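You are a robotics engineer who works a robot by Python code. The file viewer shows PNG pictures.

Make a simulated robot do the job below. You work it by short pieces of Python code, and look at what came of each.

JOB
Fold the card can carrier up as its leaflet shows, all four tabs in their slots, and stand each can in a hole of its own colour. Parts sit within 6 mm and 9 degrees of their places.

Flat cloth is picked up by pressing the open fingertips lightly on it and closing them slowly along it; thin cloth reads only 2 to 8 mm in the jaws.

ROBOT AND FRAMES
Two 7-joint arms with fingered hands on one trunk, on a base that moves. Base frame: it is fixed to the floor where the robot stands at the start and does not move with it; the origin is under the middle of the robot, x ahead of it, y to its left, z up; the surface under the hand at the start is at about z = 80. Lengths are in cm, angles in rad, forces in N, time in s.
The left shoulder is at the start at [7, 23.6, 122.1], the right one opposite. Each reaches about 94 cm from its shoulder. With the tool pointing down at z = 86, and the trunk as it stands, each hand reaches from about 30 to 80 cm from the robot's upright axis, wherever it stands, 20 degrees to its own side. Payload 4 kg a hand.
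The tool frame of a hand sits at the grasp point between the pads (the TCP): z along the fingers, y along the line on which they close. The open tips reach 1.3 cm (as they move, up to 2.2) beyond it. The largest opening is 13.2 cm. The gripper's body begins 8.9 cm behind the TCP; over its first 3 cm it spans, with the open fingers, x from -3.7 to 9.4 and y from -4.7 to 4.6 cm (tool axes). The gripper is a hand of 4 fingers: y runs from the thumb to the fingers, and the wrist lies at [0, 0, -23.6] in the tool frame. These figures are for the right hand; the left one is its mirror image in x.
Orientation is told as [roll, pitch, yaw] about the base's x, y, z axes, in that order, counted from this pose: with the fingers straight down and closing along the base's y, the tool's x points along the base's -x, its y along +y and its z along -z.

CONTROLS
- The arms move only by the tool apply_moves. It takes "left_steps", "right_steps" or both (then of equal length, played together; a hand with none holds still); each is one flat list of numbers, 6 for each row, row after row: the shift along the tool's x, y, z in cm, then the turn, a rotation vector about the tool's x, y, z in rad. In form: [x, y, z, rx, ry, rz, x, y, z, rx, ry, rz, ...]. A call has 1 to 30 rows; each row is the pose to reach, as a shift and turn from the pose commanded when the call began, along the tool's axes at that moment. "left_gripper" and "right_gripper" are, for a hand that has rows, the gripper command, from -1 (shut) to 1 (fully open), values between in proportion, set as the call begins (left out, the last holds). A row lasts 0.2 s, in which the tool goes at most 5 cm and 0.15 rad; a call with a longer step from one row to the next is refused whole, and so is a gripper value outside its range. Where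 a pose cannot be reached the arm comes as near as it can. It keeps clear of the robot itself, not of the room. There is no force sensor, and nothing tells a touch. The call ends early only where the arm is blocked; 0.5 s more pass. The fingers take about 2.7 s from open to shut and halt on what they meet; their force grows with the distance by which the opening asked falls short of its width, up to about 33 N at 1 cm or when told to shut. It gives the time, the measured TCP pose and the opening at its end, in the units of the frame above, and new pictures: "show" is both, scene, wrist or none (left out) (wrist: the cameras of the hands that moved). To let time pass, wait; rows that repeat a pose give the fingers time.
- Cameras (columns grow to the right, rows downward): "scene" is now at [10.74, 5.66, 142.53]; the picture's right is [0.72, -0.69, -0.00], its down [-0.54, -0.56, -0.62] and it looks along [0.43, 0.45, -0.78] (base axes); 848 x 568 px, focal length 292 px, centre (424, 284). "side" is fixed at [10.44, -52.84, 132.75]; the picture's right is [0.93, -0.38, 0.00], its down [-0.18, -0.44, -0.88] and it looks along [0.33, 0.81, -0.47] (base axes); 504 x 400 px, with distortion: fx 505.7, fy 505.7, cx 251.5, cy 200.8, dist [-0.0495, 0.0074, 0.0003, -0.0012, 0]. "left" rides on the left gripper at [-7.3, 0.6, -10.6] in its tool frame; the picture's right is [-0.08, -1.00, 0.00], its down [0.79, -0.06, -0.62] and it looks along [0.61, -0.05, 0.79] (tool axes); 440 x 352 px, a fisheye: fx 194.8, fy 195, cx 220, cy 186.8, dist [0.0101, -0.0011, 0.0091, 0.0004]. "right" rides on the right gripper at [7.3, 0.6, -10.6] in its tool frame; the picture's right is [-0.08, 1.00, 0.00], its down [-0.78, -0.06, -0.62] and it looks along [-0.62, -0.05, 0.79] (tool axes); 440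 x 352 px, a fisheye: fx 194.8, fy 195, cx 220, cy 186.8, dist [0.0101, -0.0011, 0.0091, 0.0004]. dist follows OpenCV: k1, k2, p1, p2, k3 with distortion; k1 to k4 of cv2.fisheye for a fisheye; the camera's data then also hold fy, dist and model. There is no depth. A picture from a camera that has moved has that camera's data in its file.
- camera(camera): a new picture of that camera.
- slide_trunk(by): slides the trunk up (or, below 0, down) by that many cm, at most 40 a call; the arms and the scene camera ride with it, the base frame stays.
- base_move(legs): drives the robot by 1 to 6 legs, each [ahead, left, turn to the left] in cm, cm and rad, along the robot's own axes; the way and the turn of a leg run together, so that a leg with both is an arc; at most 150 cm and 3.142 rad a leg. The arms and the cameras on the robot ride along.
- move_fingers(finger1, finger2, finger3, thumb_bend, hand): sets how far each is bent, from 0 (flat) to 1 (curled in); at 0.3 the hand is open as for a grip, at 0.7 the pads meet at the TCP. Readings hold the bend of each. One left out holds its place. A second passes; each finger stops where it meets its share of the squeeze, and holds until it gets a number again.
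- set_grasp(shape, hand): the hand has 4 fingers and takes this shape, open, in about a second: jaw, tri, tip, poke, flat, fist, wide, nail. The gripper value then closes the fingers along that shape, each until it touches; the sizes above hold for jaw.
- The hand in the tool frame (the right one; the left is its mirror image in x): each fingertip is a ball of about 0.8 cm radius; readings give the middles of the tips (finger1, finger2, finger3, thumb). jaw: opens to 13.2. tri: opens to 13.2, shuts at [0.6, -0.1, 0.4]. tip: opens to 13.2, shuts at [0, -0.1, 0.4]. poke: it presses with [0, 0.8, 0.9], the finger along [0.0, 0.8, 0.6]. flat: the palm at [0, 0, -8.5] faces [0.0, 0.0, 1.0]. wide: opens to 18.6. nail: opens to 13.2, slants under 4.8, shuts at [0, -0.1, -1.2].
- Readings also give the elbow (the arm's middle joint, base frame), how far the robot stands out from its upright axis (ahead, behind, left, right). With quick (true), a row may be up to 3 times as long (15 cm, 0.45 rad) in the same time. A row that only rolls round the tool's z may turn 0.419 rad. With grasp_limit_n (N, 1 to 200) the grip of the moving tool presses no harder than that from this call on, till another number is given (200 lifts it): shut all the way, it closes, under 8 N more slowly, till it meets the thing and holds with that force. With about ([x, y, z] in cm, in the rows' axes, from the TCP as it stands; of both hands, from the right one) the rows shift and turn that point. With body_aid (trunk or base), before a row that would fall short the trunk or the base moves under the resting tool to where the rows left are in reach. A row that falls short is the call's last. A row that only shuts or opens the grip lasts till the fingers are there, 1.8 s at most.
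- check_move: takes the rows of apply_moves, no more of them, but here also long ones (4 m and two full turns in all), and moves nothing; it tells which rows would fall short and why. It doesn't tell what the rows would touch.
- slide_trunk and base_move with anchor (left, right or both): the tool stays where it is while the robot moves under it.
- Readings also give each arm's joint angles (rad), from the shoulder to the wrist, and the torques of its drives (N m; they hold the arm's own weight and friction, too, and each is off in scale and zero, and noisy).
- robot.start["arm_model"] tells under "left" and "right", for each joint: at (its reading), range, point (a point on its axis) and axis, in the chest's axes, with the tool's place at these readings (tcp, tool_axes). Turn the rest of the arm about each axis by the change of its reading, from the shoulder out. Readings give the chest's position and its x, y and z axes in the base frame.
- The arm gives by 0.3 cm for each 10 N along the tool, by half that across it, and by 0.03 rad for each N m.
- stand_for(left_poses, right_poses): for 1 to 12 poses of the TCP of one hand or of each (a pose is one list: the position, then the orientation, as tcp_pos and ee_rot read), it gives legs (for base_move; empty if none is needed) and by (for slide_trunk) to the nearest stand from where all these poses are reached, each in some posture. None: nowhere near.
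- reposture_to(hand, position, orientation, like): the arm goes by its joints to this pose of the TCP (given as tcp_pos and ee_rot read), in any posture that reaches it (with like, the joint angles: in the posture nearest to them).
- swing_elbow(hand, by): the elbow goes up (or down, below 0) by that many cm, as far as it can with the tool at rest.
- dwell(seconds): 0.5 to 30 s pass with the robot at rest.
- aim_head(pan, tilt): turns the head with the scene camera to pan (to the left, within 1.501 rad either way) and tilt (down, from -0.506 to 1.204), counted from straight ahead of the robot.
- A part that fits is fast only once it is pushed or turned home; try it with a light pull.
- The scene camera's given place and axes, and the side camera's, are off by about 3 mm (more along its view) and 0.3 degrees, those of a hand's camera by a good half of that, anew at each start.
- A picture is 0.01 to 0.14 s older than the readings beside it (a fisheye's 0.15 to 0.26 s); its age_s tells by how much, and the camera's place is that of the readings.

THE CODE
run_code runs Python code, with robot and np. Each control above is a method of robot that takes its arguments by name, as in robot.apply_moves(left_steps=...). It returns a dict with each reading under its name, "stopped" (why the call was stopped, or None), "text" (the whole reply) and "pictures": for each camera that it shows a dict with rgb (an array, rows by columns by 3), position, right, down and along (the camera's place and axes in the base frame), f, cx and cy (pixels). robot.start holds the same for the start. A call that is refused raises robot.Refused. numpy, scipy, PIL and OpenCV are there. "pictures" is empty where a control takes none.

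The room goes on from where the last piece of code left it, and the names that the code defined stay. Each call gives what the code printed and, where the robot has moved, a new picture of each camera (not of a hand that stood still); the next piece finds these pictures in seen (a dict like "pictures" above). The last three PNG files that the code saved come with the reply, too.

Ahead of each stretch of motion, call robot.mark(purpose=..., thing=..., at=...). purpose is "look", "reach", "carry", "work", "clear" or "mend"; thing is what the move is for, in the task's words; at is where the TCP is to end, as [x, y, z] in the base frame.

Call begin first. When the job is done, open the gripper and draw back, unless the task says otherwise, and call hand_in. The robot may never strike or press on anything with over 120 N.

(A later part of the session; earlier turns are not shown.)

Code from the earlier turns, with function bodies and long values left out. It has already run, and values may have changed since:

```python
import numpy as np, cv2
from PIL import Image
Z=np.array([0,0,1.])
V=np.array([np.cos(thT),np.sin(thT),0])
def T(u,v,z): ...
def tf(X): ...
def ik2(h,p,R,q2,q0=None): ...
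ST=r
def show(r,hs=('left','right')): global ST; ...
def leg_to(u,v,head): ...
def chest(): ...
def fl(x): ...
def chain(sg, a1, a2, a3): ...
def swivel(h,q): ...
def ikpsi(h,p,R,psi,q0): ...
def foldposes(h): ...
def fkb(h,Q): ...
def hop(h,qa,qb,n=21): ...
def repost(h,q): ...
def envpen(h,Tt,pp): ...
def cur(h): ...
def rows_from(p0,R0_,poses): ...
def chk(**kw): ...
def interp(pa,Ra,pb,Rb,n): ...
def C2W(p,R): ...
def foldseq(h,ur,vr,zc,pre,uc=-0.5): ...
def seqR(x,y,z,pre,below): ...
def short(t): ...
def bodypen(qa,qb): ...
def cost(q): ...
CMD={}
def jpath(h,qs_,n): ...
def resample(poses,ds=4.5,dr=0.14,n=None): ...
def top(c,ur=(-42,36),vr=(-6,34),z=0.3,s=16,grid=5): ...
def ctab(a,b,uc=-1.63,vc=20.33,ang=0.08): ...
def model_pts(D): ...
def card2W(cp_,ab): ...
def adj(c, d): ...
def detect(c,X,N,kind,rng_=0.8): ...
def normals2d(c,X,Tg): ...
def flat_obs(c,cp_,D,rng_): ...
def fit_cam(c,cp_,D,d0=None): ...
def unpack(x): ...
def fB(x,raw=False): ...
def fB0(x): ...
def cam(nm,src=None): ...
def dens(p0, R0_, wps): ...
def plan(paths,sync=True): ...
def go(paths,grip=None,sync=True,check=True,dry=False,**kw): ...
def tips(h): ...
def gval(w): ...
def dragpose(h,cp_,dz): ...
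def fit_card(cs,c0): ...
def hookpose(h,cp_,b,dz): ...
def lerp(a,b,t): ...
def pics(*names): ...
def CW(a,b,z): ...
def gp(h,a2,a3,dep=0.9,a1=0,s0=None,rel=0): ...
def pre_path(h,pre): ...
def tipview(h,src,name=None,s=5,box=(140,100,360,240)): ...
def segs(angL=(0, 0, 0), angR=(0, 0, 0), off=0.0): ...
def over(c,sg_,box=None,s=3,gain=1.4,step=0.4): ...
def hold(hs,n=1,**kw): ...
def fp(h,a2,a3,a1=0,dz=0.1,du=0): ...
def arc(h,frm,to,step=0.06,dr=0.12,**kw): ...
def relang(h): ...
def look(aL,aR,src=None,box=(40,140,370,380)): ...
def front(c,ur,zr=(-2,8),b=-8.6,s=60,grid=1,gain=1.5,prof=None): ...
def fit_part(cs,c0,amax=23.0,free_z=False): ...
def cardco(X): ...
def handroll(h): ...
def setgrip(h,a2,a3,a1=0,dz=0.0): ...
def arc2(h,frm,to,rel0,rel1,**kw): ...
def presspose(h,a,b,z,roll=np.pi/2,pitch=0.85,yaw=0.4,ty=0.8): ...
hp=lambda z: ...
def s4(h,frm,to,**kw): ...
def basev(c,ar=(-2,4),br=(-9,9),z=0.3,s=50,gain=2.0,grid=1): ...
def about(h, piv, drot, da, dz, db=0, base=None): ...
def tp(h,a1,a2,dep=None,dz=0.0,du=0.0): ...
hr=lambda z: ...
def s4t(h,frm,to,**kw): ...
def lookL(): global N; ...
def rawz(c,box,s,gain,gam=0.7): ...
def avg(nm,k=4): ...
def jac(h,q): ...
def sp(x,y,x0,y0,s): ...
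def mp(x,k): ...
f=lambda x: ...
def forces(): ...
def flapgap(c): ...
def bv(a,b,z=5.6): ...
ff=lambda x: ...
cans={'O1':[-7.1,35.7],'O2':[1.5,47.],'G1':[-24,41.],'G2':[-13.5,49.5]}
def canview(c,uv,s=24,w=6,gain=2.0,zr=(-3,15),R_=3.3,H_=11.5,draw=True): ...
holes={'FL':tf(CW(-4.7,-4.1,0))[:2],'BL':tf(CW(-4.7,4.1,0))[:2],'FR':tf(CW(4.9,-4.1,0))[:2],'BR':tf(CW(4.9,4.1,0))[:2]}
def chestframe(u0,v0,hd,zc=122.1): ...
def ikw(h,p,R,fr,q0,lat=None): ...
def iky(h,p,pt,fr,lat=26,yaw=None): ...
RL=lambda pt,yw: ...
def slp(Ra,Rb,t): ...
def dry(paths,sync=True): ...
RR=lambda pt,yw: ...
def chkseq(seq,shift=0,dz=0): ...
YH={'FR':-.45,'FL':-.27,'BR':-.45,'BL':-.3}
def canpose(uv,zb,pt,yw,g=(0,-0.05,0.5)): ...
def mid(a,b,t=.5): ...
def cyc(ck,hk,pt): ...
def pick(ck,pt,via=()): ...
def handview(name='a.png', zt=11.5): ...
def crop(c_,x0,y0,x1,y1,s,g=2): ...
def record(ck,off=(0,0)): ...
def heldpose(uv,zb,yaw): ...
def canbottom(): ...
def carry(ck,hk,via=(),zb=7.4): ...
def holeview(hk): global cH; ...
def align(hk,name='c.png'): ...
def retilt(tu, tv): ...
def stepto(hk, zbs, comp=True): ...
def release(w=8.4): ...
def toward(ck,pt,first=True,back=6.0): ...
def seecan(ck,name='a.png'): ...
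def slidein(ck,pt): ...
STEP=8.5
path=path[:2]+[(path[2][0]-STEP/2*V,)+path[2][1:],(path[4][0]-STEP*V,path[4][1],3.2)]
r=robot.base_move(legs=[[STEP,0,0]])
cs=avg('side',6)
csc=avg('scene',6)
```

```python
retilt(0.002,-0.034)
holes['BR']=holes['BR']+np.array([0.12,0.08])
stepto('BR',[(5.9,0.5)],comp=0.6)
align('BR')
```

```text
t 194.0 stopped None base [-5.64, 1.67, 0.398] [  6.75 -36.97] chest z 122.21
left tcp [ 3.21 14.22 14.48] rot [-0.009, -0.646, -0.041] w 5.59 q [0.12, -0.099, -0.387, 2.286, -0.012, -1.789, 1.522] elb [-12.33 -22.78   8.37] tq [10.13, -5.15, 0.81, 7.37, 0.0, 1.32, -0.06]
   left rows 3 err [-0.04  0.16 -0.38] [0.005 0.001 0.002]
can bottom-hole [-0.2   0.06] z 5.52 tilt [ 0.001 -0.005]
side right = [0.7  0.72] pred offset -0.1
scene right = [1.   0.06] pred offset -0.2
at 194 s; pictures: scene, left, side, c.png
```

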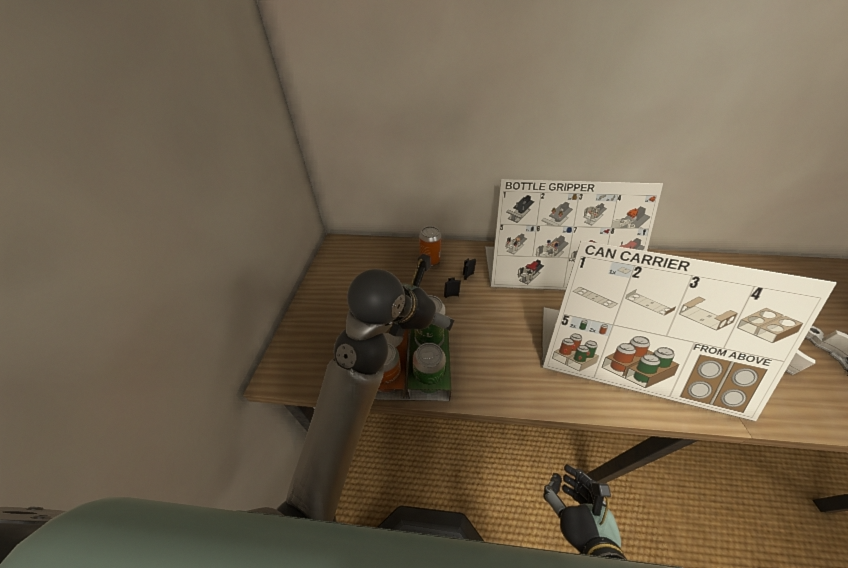

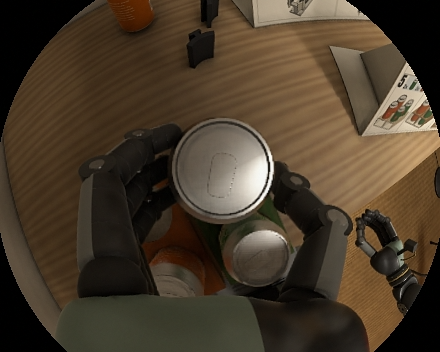

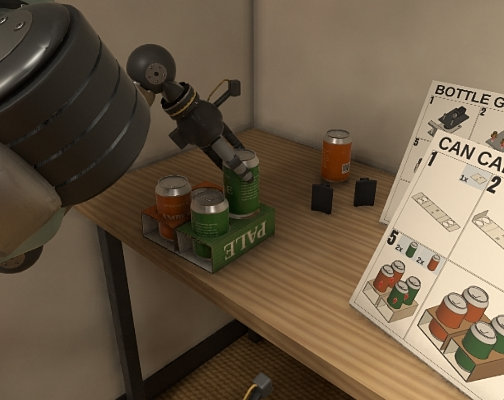

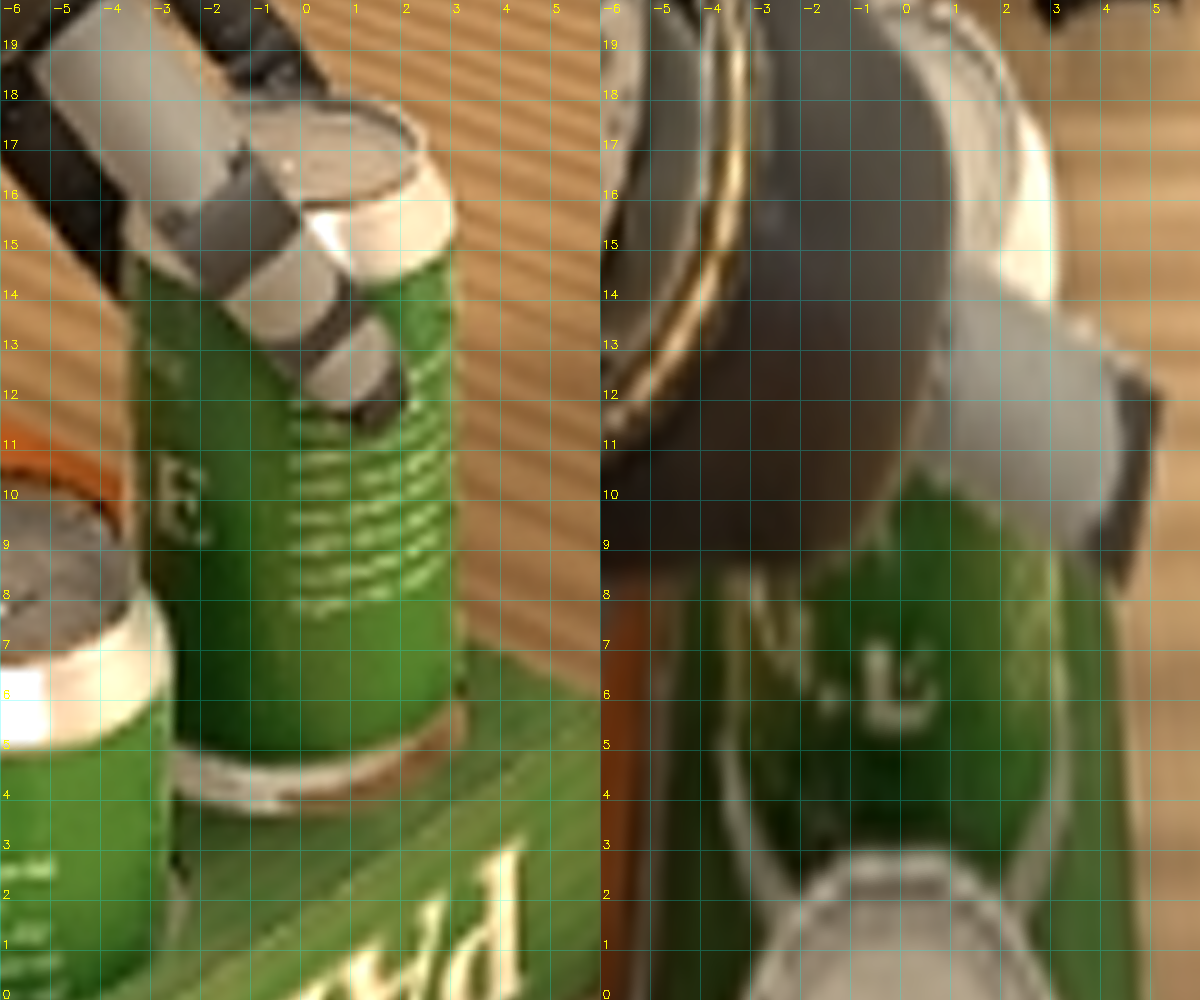

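```python
holes['BR']=holes['BR']+np.array([-0.12,-0.05])
stepto('BR',[(4.6,0.6),(1.3,1.3),(0.25,0.5)],comp=0)
align('BR')
```

```text
t 195.8 stopped None base [-5.64, 1.67, 0.398] [  6.75 -36.97] chest z 122.12
left tcp [ 3.49 14.26  9.28] rot [-0.005, -0.65, -0.043] w 5.6 q [0.019, -0.056, -0.393, 2.227, -0.007, -1.616, 1.513] elb [-13.93 -26.12   7.7 ] tq [5.81, -2.37, 0.62, 6.41, -0.02, 0.14, 0.05]
   left rows 7 err [0.21 0.11 0.07] [0.01  0.002 0.002]
can bottom-hole [0.19 0.2 ] z 0.33 tilt [ 0.002 -0.01 ]
side right = [0.7  0.72] pred offset 0.27
scene right = [1.   0.06] pred offset 0.2
at 196 s; pictures: scene, left, side, c.png
```

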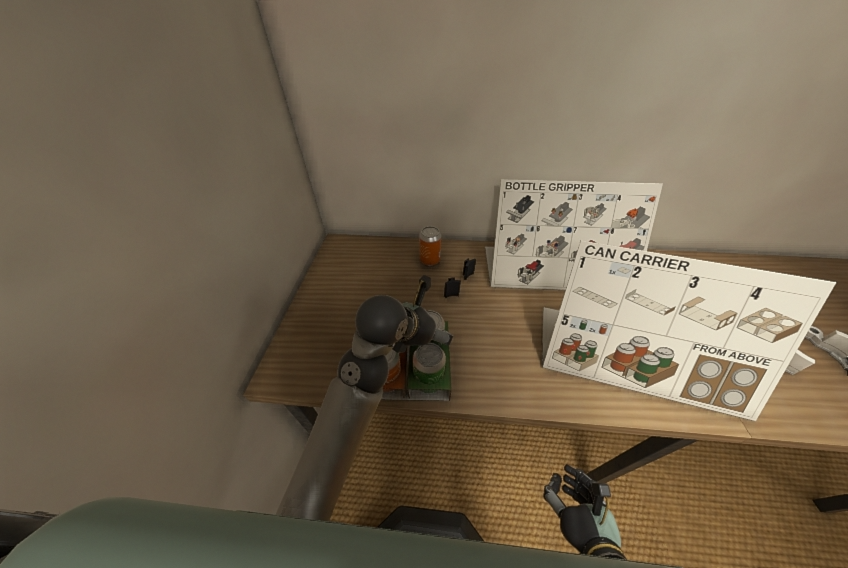

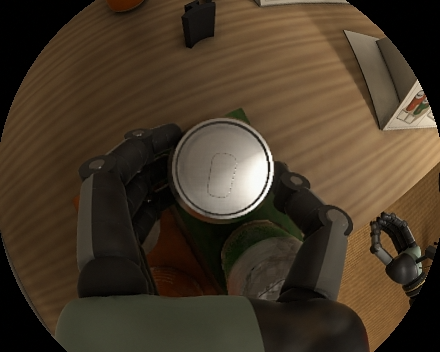

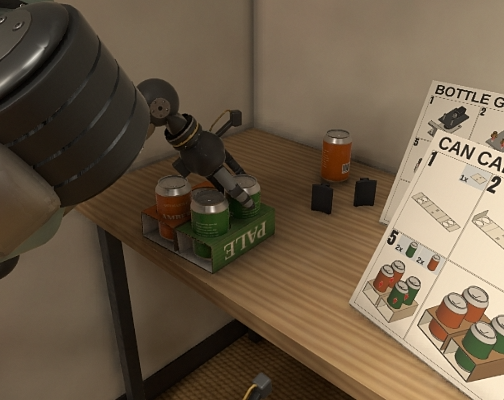

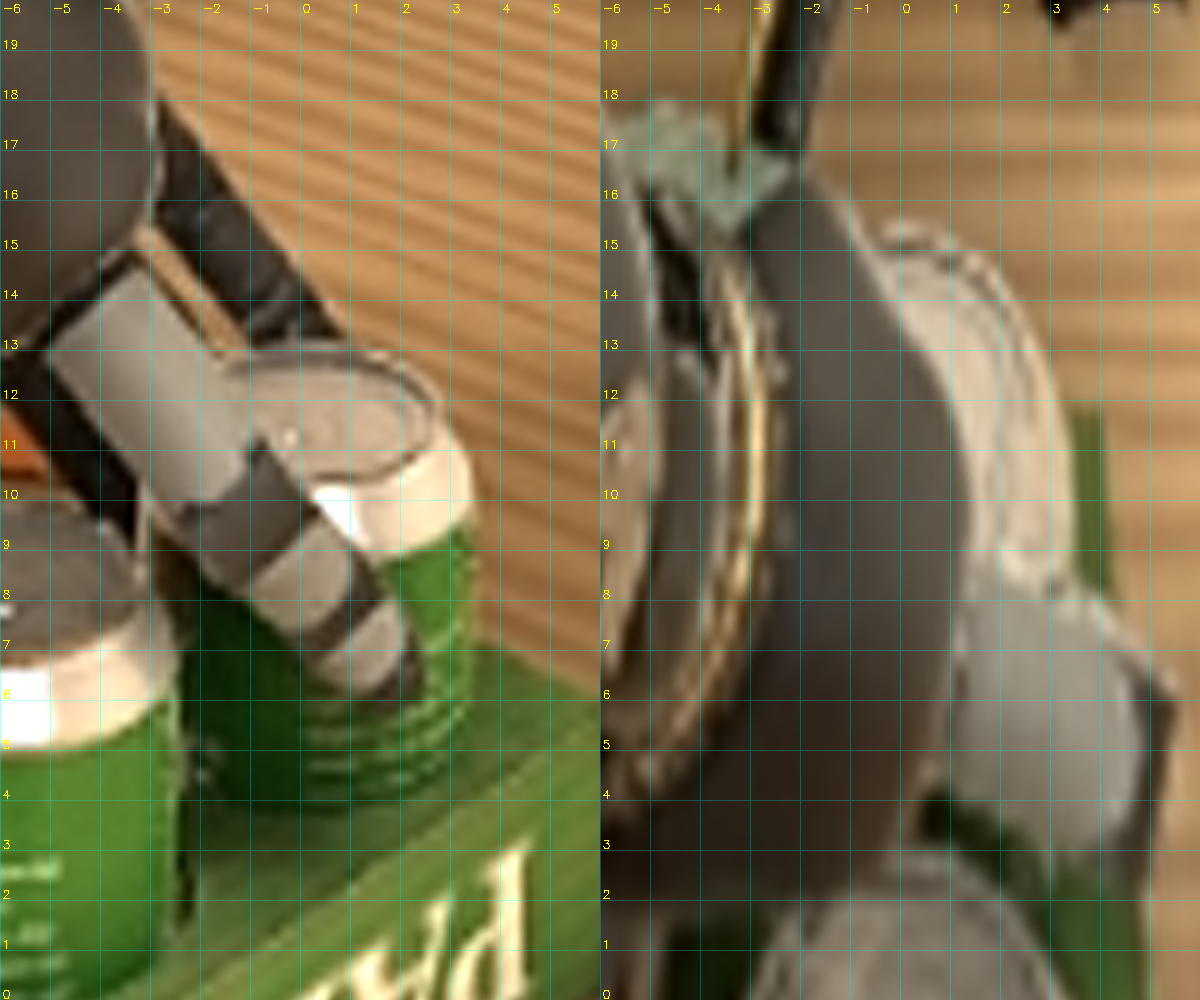

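```python
release()
cans['O2']=np.array([1.35,47.55])
go({'left':toward('O2',0.9)})
seecan('O2')
cs=avg('side',6); csc=avg('scene',6)
Image.fromarray(np.hstack([crop(cs,130,160,290,290,5),crop(csc,345,300,475,430,5)])).save('b.png')
```

```text
t 197.9 stopped None base [-5.64, 1.67, 0.398] [  6.75 -36.97] chest z 122.1
left tcp [ 3.45 14.37  8.96] rot [-0.008, -0.647, -0.043] w 8.15 q [0.019, -0.056, -0.393, 2.218, -0.007, -1.611, 1.513] elb [-13.93 -26.12   7.7 ] tq [7.78, -3.89, 0.5, 7.01, -0.11, 0.79, -0.04]
t 201.1 stopped None base [-5.64, 1.67, 0.398] [  6.75 -36.97] chest z 122.16
left tcp [ 0.27 43.54 13.79] rot [-0.001, -0.669, 0.167] w 8.15 q [0.771, -0.175, -0.143, 1.23, 0.072, -1.346, 1.482] elb [-9.96 -4.05 19.71] tq [19.99, -2.4, 0.29, 8.35, -0.06, 0.86, 0.03]
   left rows 13 err [-0.07 -0.1   0.15] [-0.002 -0.     0.   ]
at 201 s; pictures: scene, left, side, a.png, b.png
```

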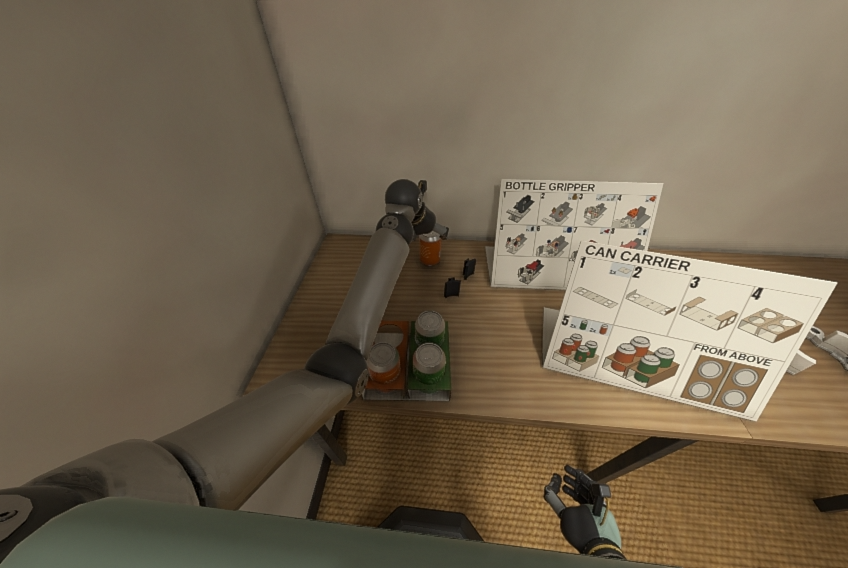

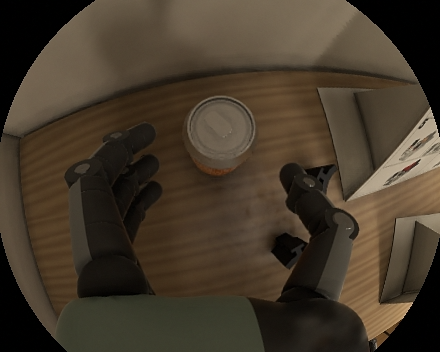

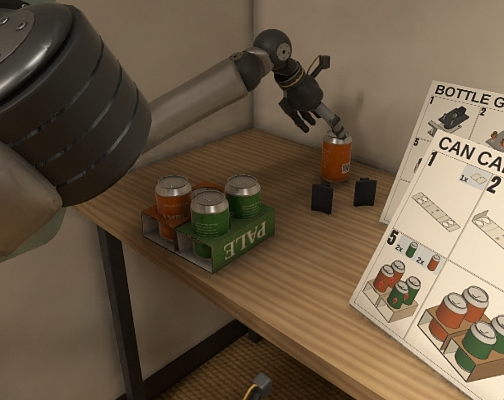

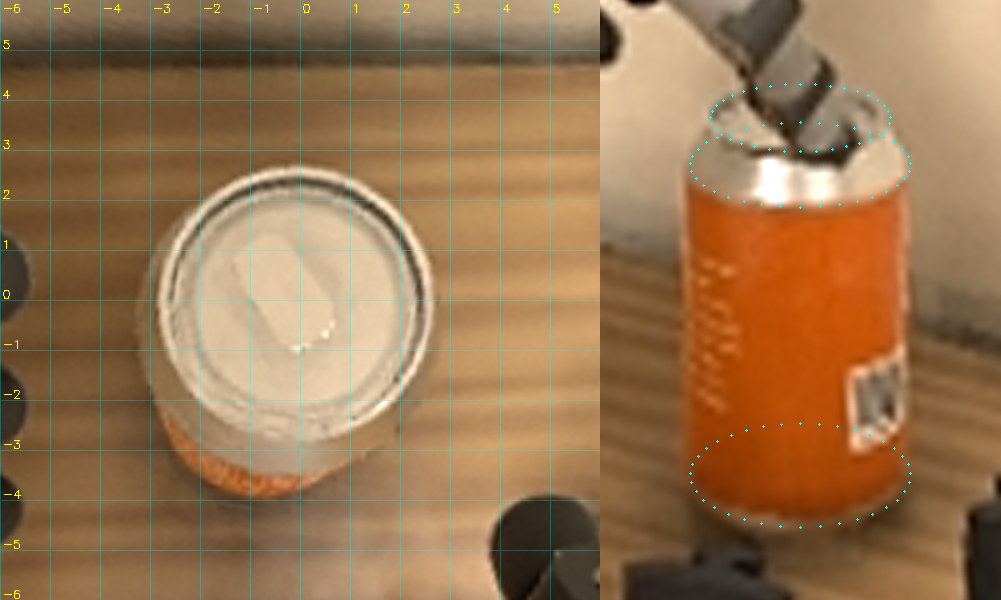

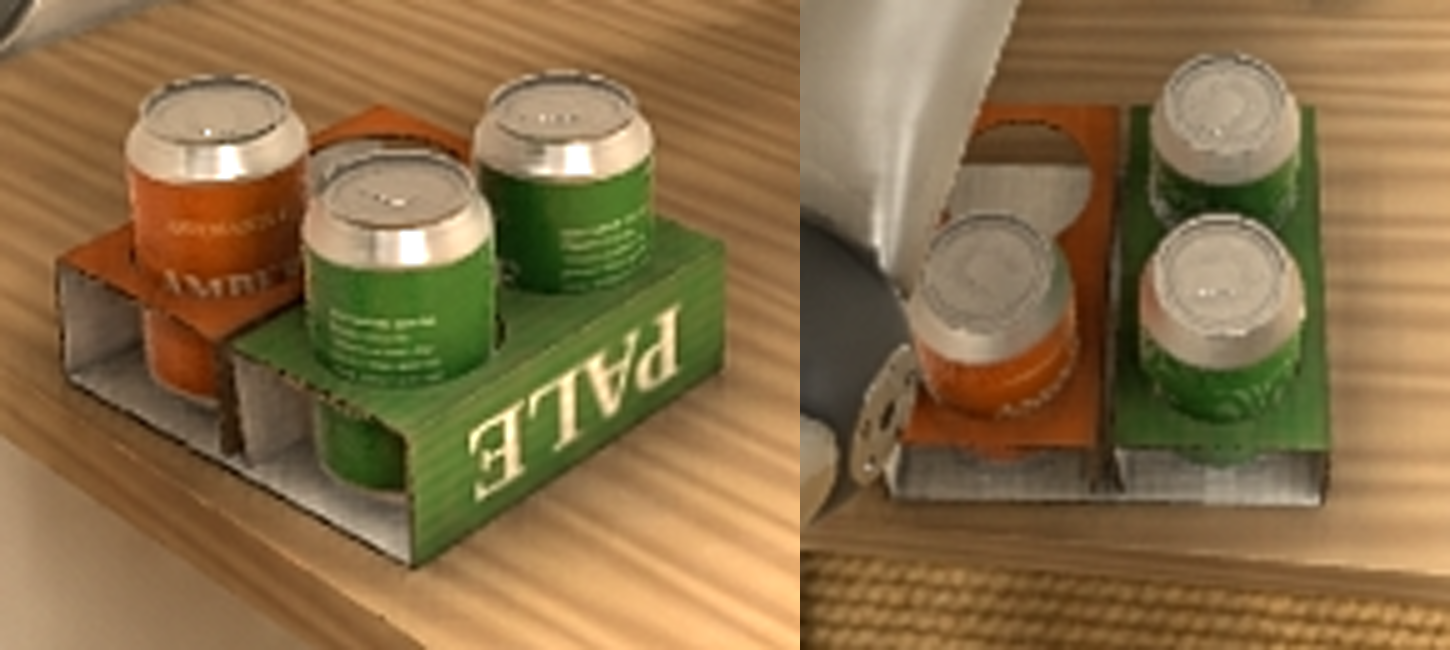

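```python
cans['O2']=np.array([1.28,47.5])
slidein('O2',0.9); cH=handview()
```

```text
t 202.3 stopped None base [-5.64, 1.67, 0.398] [  6.75 -36.97] chest z 122.21
left tcp [ 0.97 47.31  9.16] rot [-0.001, -0.669, 0.167] w 8.15 q [0.857, -0.176, -0.126, 0.944, 0.014, -1.143, 1.534] elb [-10.15  -1.78  22.13] tq [21.13, -2.69, 0.61, 8.69, 0.0, 0.58, -0.01]
   left rows 4 err [-0.23  0.04  0.22] [-0.002 -0.     0.   ]
grasp point [ 1.09 47.6   8.77]
at 202 s; pictures: scene, left, side, a.png
```

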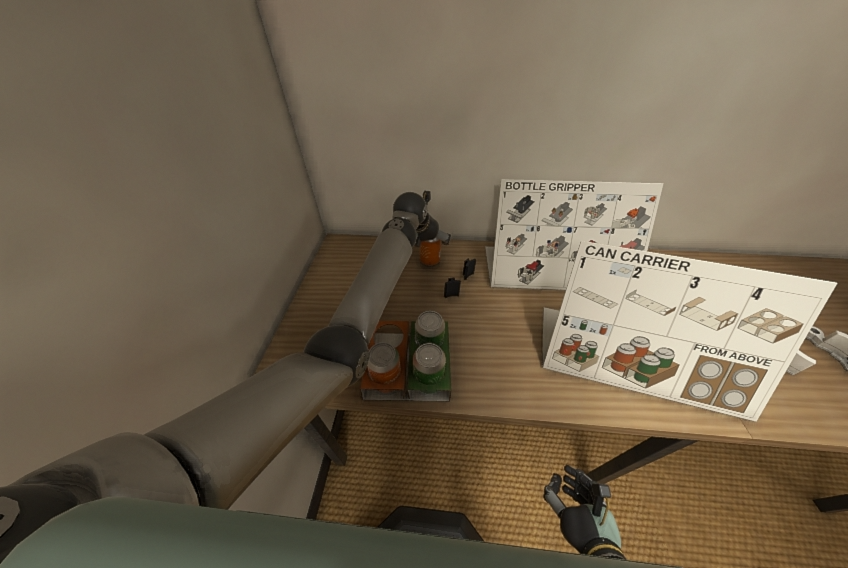

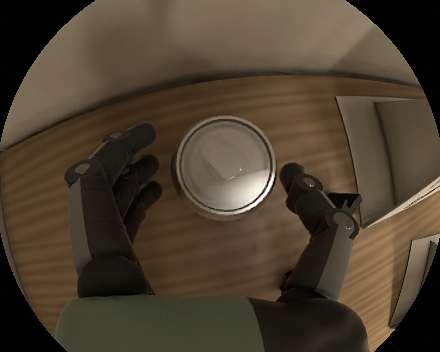

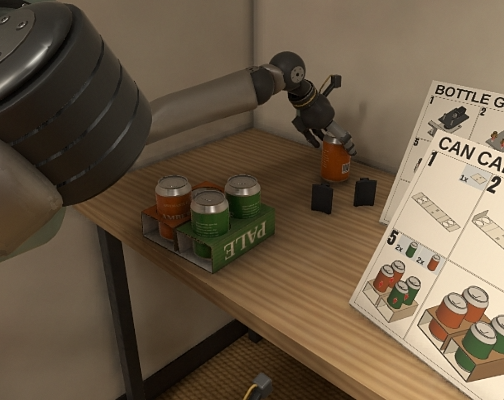

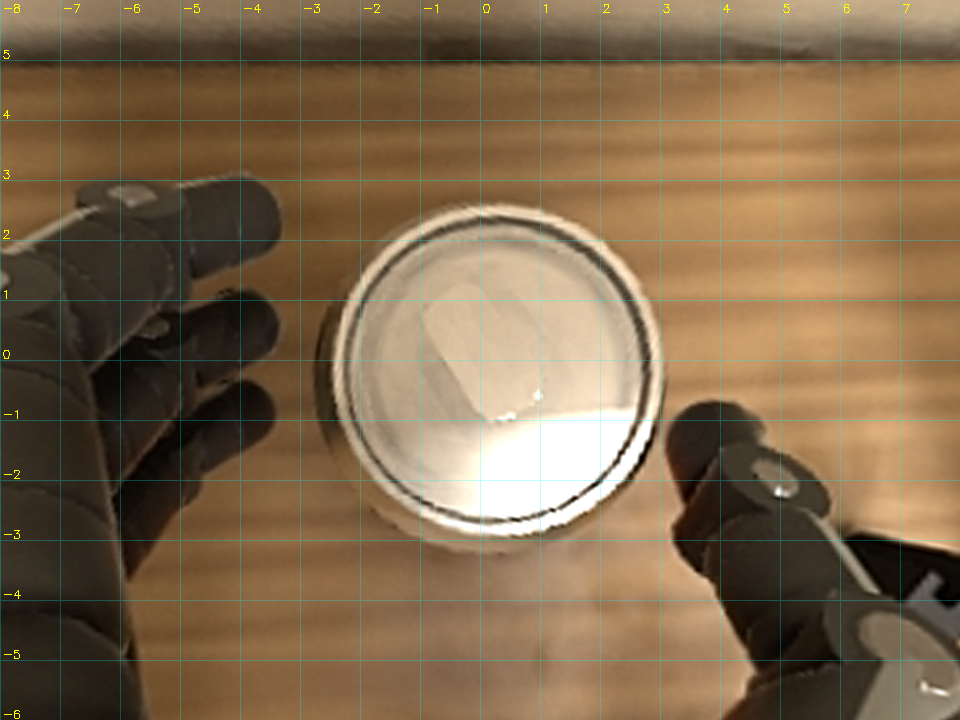

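```python
hold(('left',),1,left_gripper=-1.0,grasp_limit_n=22)
print(ST['left_fingertips'])
assert 5.2<ST['left_grip_width']<6.8
record('O2',(0.1,-0.1)); YH['BL']=-0.33
holes['BL']=tf(CW(-4.65,4.05,0))[:2]
carry('O2','BL',via=[(-4.5,29)],zb=7.0)
holeview('BL'); align('BL')
```

```text
t 204.0 stopped None base [-5.64, 1.67, 0.398] [  6.75 -36.97] chest z 122.17
left tcp [ 0.97 47.24  9.01] rot [-0.001, -0.669, 0.169] w 6.02 q [0.855, -0.175, -0.126, 0.946, 0.014, -1.143, 1.534] elb [-10.28  -1.64  22.08] tq [21.74, -2.94, 0.74, 8.18, -0.12, 0.64, 0.0]
[[-2.37, 3.2, 0.66], [0.03, 3.8, 0.5], [2.34, 3.41, 0.49], [0.01, -4.36, 0.28]]
t 207.0 stopped None base [-5.64, 1.67, 0.398] [  6.75 -36.97] chest z 122.04
left tcp [-6.32 13.39 15.73] rot [0.004, -0.676, 0.085] w 5.64 q [0.044, -0.105, -0.169, 2.426, 0.042, -1.819, 1.363] elb [-12.84 -25.19   7.76] tq [8.99, -2.74, -0.01, 6.86, -0.16, 1.21, -0.03]
   left rows 13 err [ 0.08 -0.06 -0.28] [0.008 0.001 0.009]
can bottom (card) [-4.59  4.06  6.72] tilt [ 0.002 -0.008] hole [-4.65  4.05]
side right = [0.64 0.77] pred offset 0.06
scene right = [0.95 0.3 ] pred offset 0.07
at 207 s; pictures: scene, left, side, a.png, b.png, c.png
```

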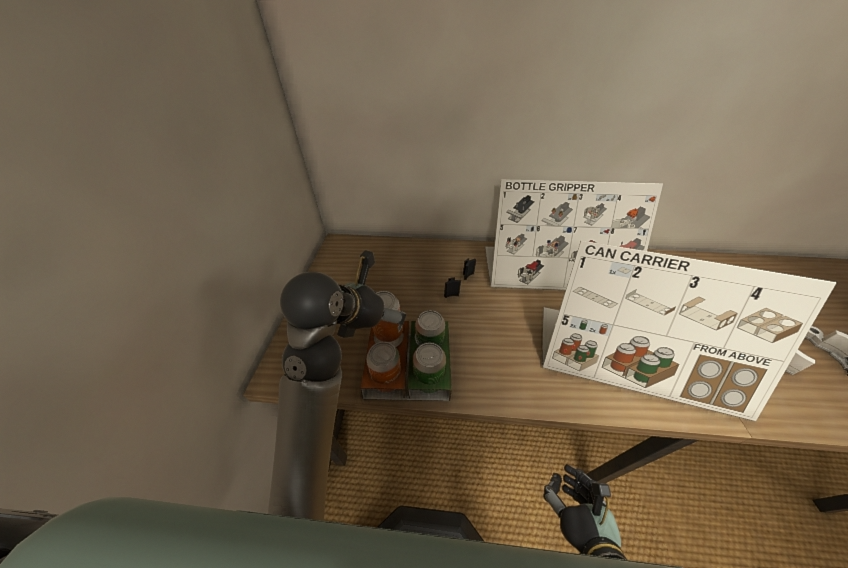

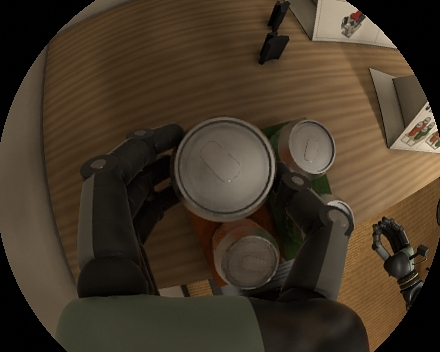

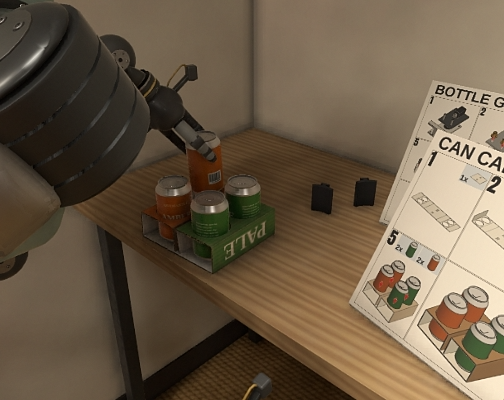

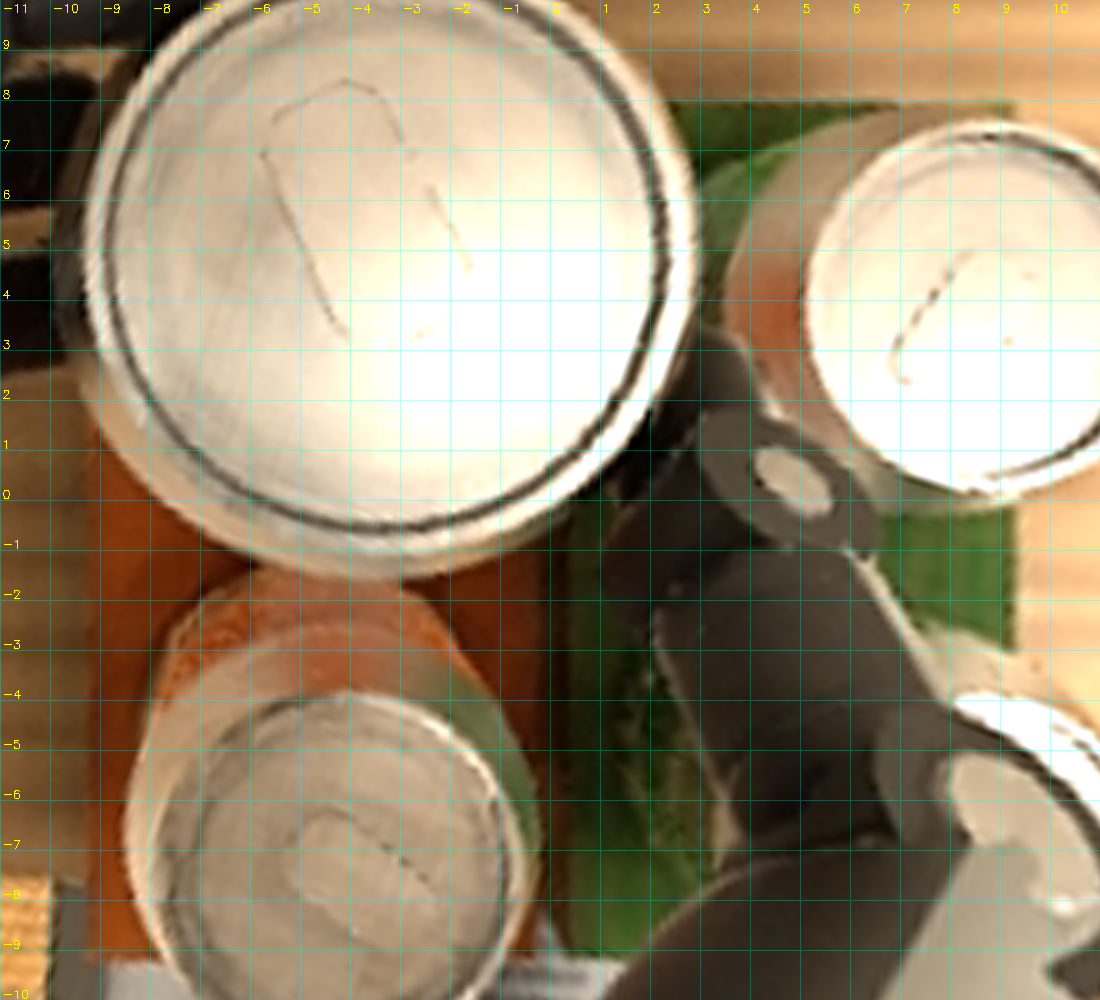

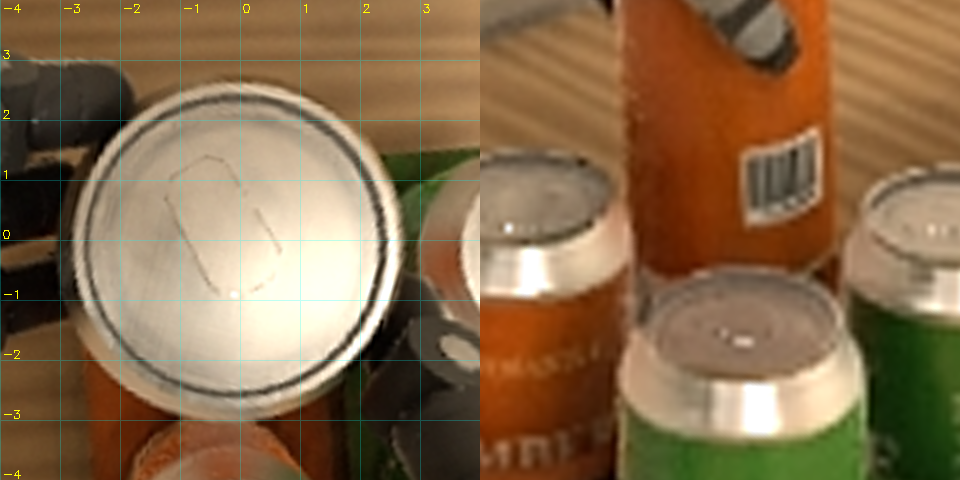

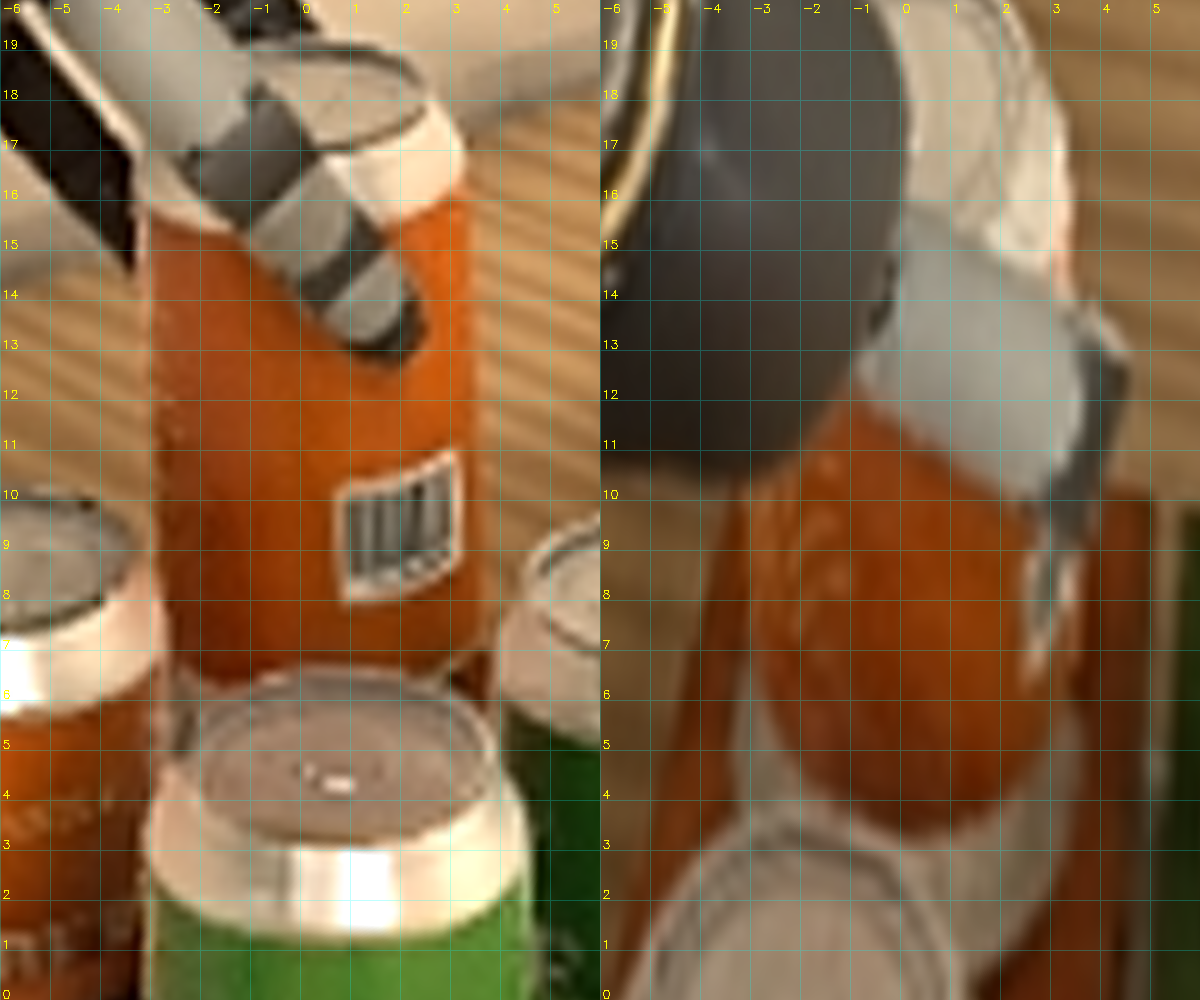

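```python
retilt(0.002,-0.052)
holes['BL']=holes['BL']+np.array([-0.05,-0.05])
stepto('BL',[(6.05,0.4)],comp=0.5)
align('BL')
```

```text
t 208.1 stopped None base [-5.64, 1.67, 0.398] [  6.75 -36.97] chest z 122.04
left tcp [-6.34 13.33 14.7 ] rot [-0.014, -0.627, 0.086] w 5.64 q [0.059, -0.113, -0.164, 2.396, 0.047, -1.855, 1.351] elb [-12.46 -24.44   7.92] tq [9.07, -3.1, 0.24, 7.02, -0.17, 1.06, -0.04]
   left rows 3 err [ 0.15 -0.13 -0.37] [ 0.001  0.004 -0.001]
can bottom-hole [ 0.08 -0.09] z 5.68 tilt [ 0.004 -0.001]
side right = [0.64 0.77] pred offset -0.02
scene right = [0.95 0.3 ] pred offset 0.05
at 208 s; pictures: scene, left, side, c.png
```

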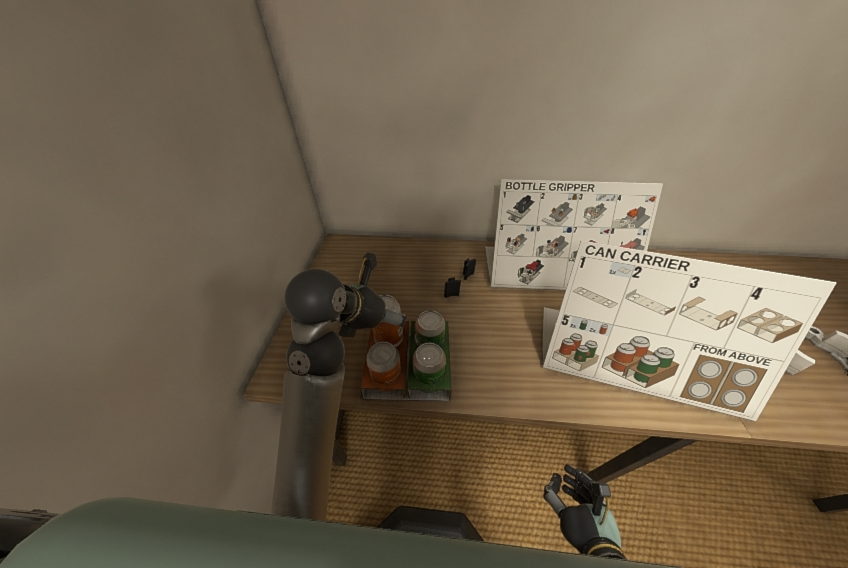

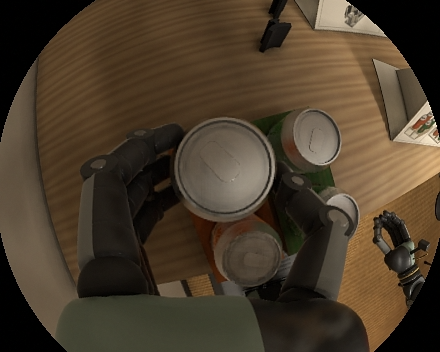

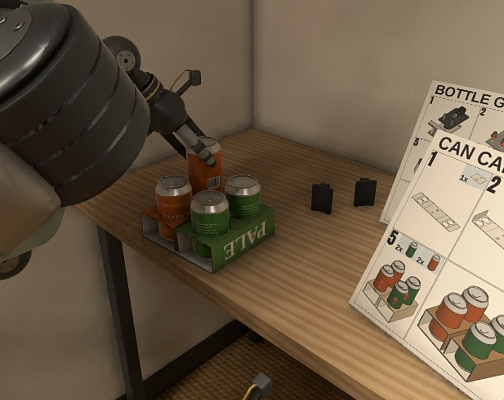

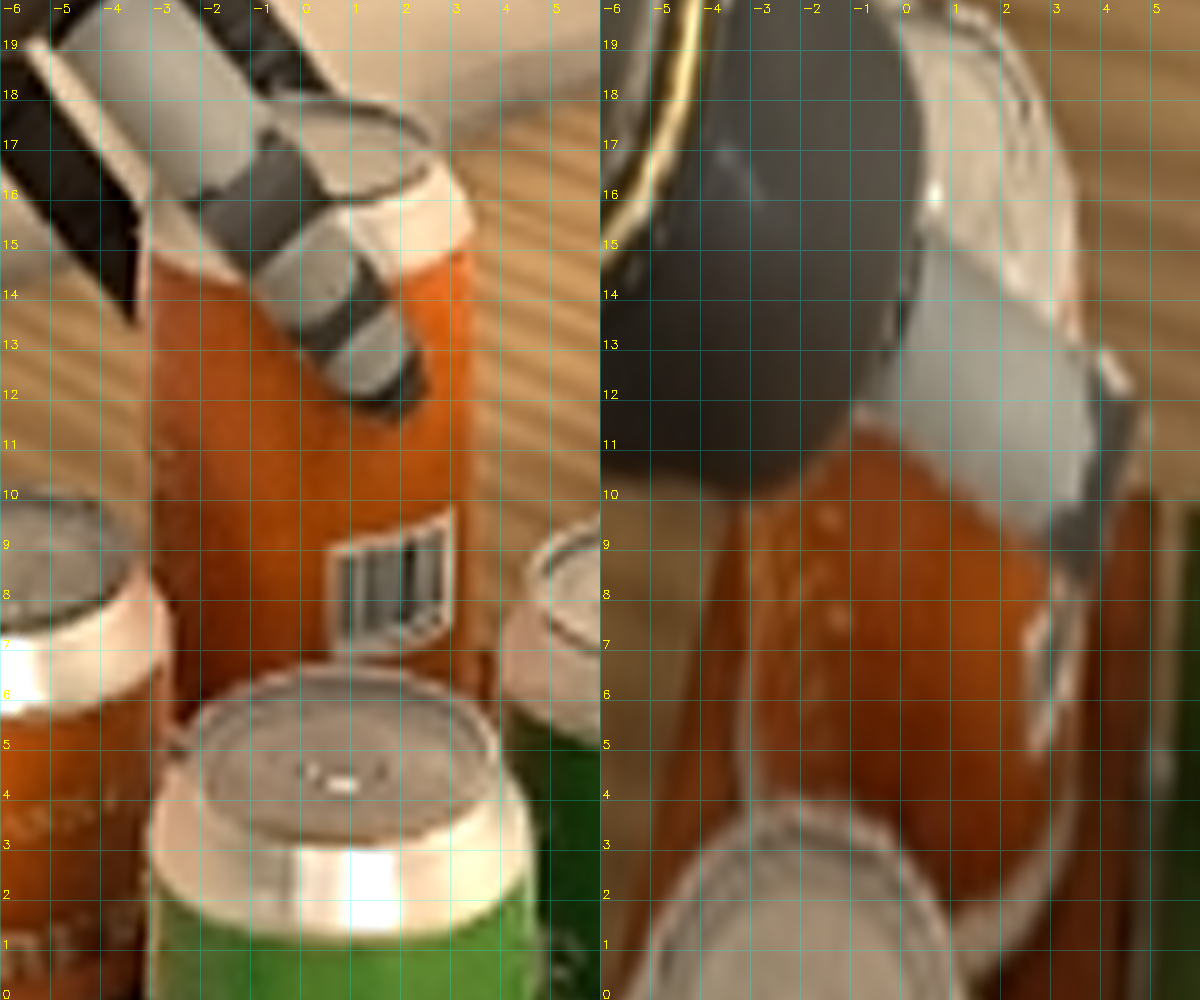

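```python
holes['BL']=holes['BL']+np.array([-0.27,0.0])
stepto('BL',[(4.7,0.6),(1.4,1.3),(0.3,0.5)],comp=0)
align('BL')
```

```text
t 210.1 stopped None base [-5.64, 1.67, 0.398] [  6.75 -36.97] chest z 122.02
left tcp [-6.52 13.45  9.39] rot [-0.012, -0.629, 0.085] w 5.63 q [-0.072, -0.131, -0.138, 2.34, 0.068, -1.672, 1.272] elb [-11.98 -29.05   7.3 ] tq [5.11, -1.45, 1.01, 5.98, -0.11, 0.2, -0.02]
   left rows 8 err [0.2  0.02 0.07] [ 0.003  0.004 -0.001]
can bottom-hole [0.16 0.04] z 0.37 tilt [ 0.004 -0.003]
side right = [0.64 0.77] pred offset 0.14
scene right = [0.95 0.31] pred offset 0.17
at 210 s; pictures: scene, left, side, c.png
```

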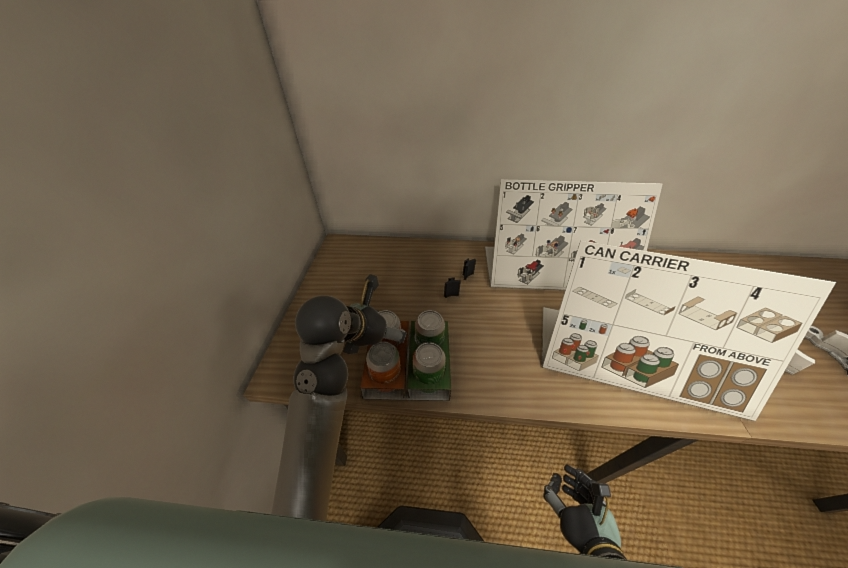

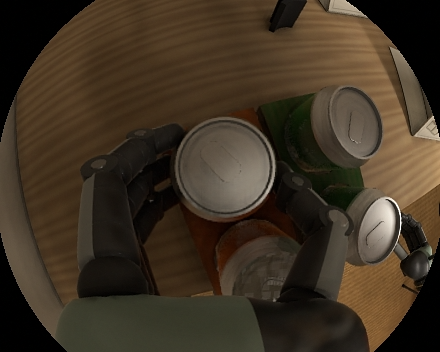

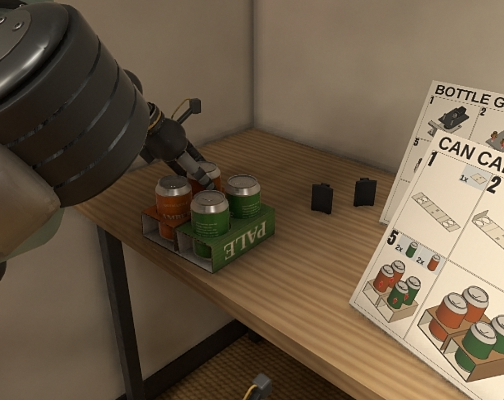

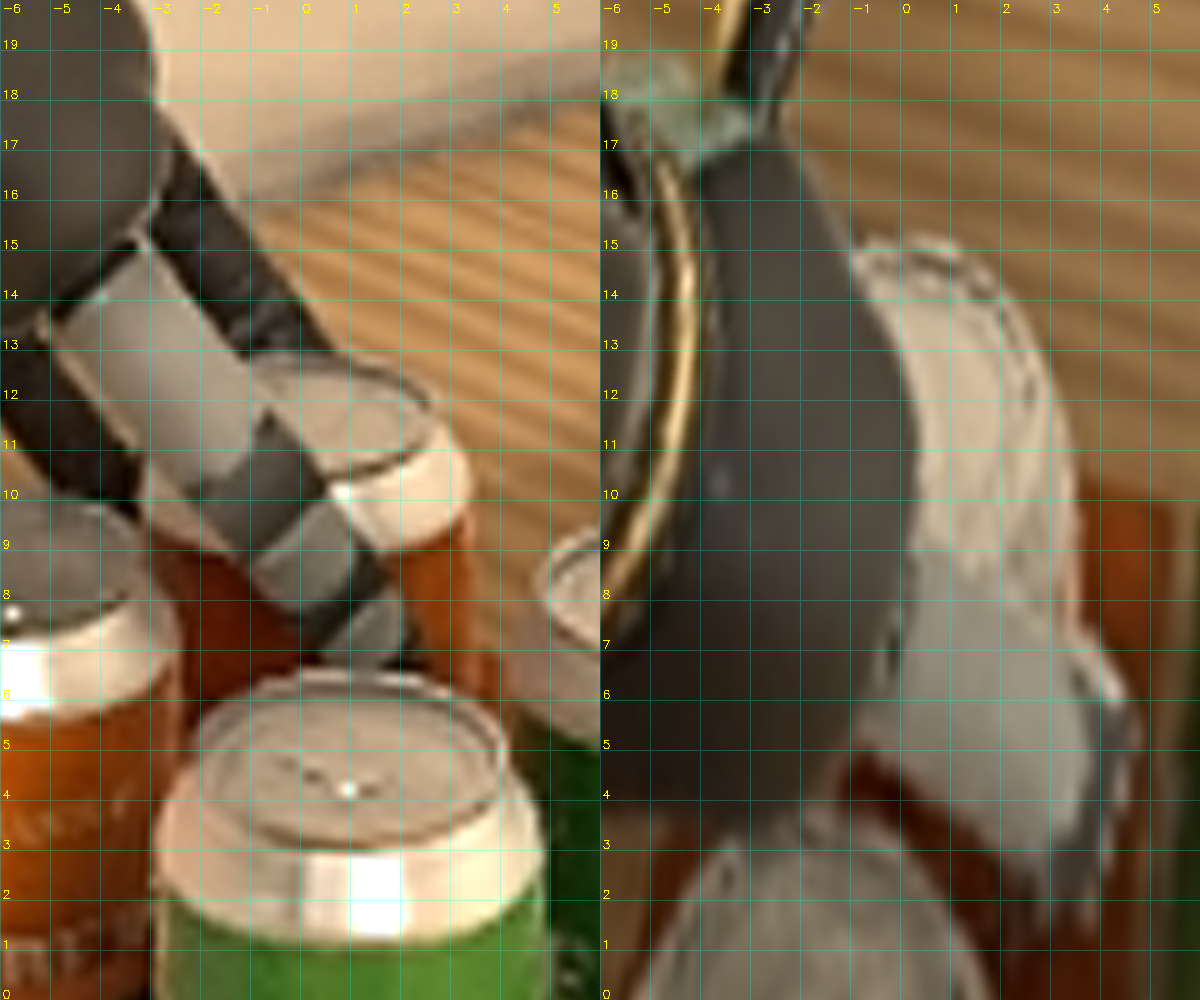

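```python
release(7.9)
p0,Rn=cur('left')
go({'left':[(p0+2*Z,Rn,1.2),(p0+9*Z+1.5*V,Rn,2.8)]})
F1={n:avg(n,8) for n in ('side','scene','left')}
c2=dict(F1['left']); c2['rgb']=np.clip(c2['rgb']*2,0,255)
Image.fromarray(np.hstack([basev(F1['left'],(-11,11),(-10,10),z=5.6,s=32),basev(F1['left'],(-11,11),(-10,10),z=11.8,s=32)])).save('a.png')
```

```text
t 211.6 stopped None base [-5.64, 1.67, 0.398] [  6.75 -36.97] chest z 122.12
left tcp [-6.54 13.38  9.13] rot [-0.012, -0.625, 0.083] w 7.87 q [-0.075, -0.133, -0.136, 2.337, 0.068, -1.669, 1.271] elb [-12.01 -29.2    7.66] tq [6.1, -1.74, -0.21, 7.07, -0.29, 0.66, -0.01]
t 213.1 stopped None base [-5.64, 1.67, 0.398] [  6.75 -36.97] chest z 122.11
left tcp [-6.67 14.69 18.23] rot [-0.012, -0.625, 0.083] w 7.87 q [0.185, -0.119, -0.148, 2.381, 0.066, -1.963, 1.342] elb [-12.41 -20.53   8.76] tq [8.39, -2.19, 0.0, 5.23, -0.21, 0.75, 0.01]
   left rows 5 err [-0.13 -0.19  0.1 ] [-0. -0.  0.]
at 213 s; pictures: scene, left, side, a.png
```

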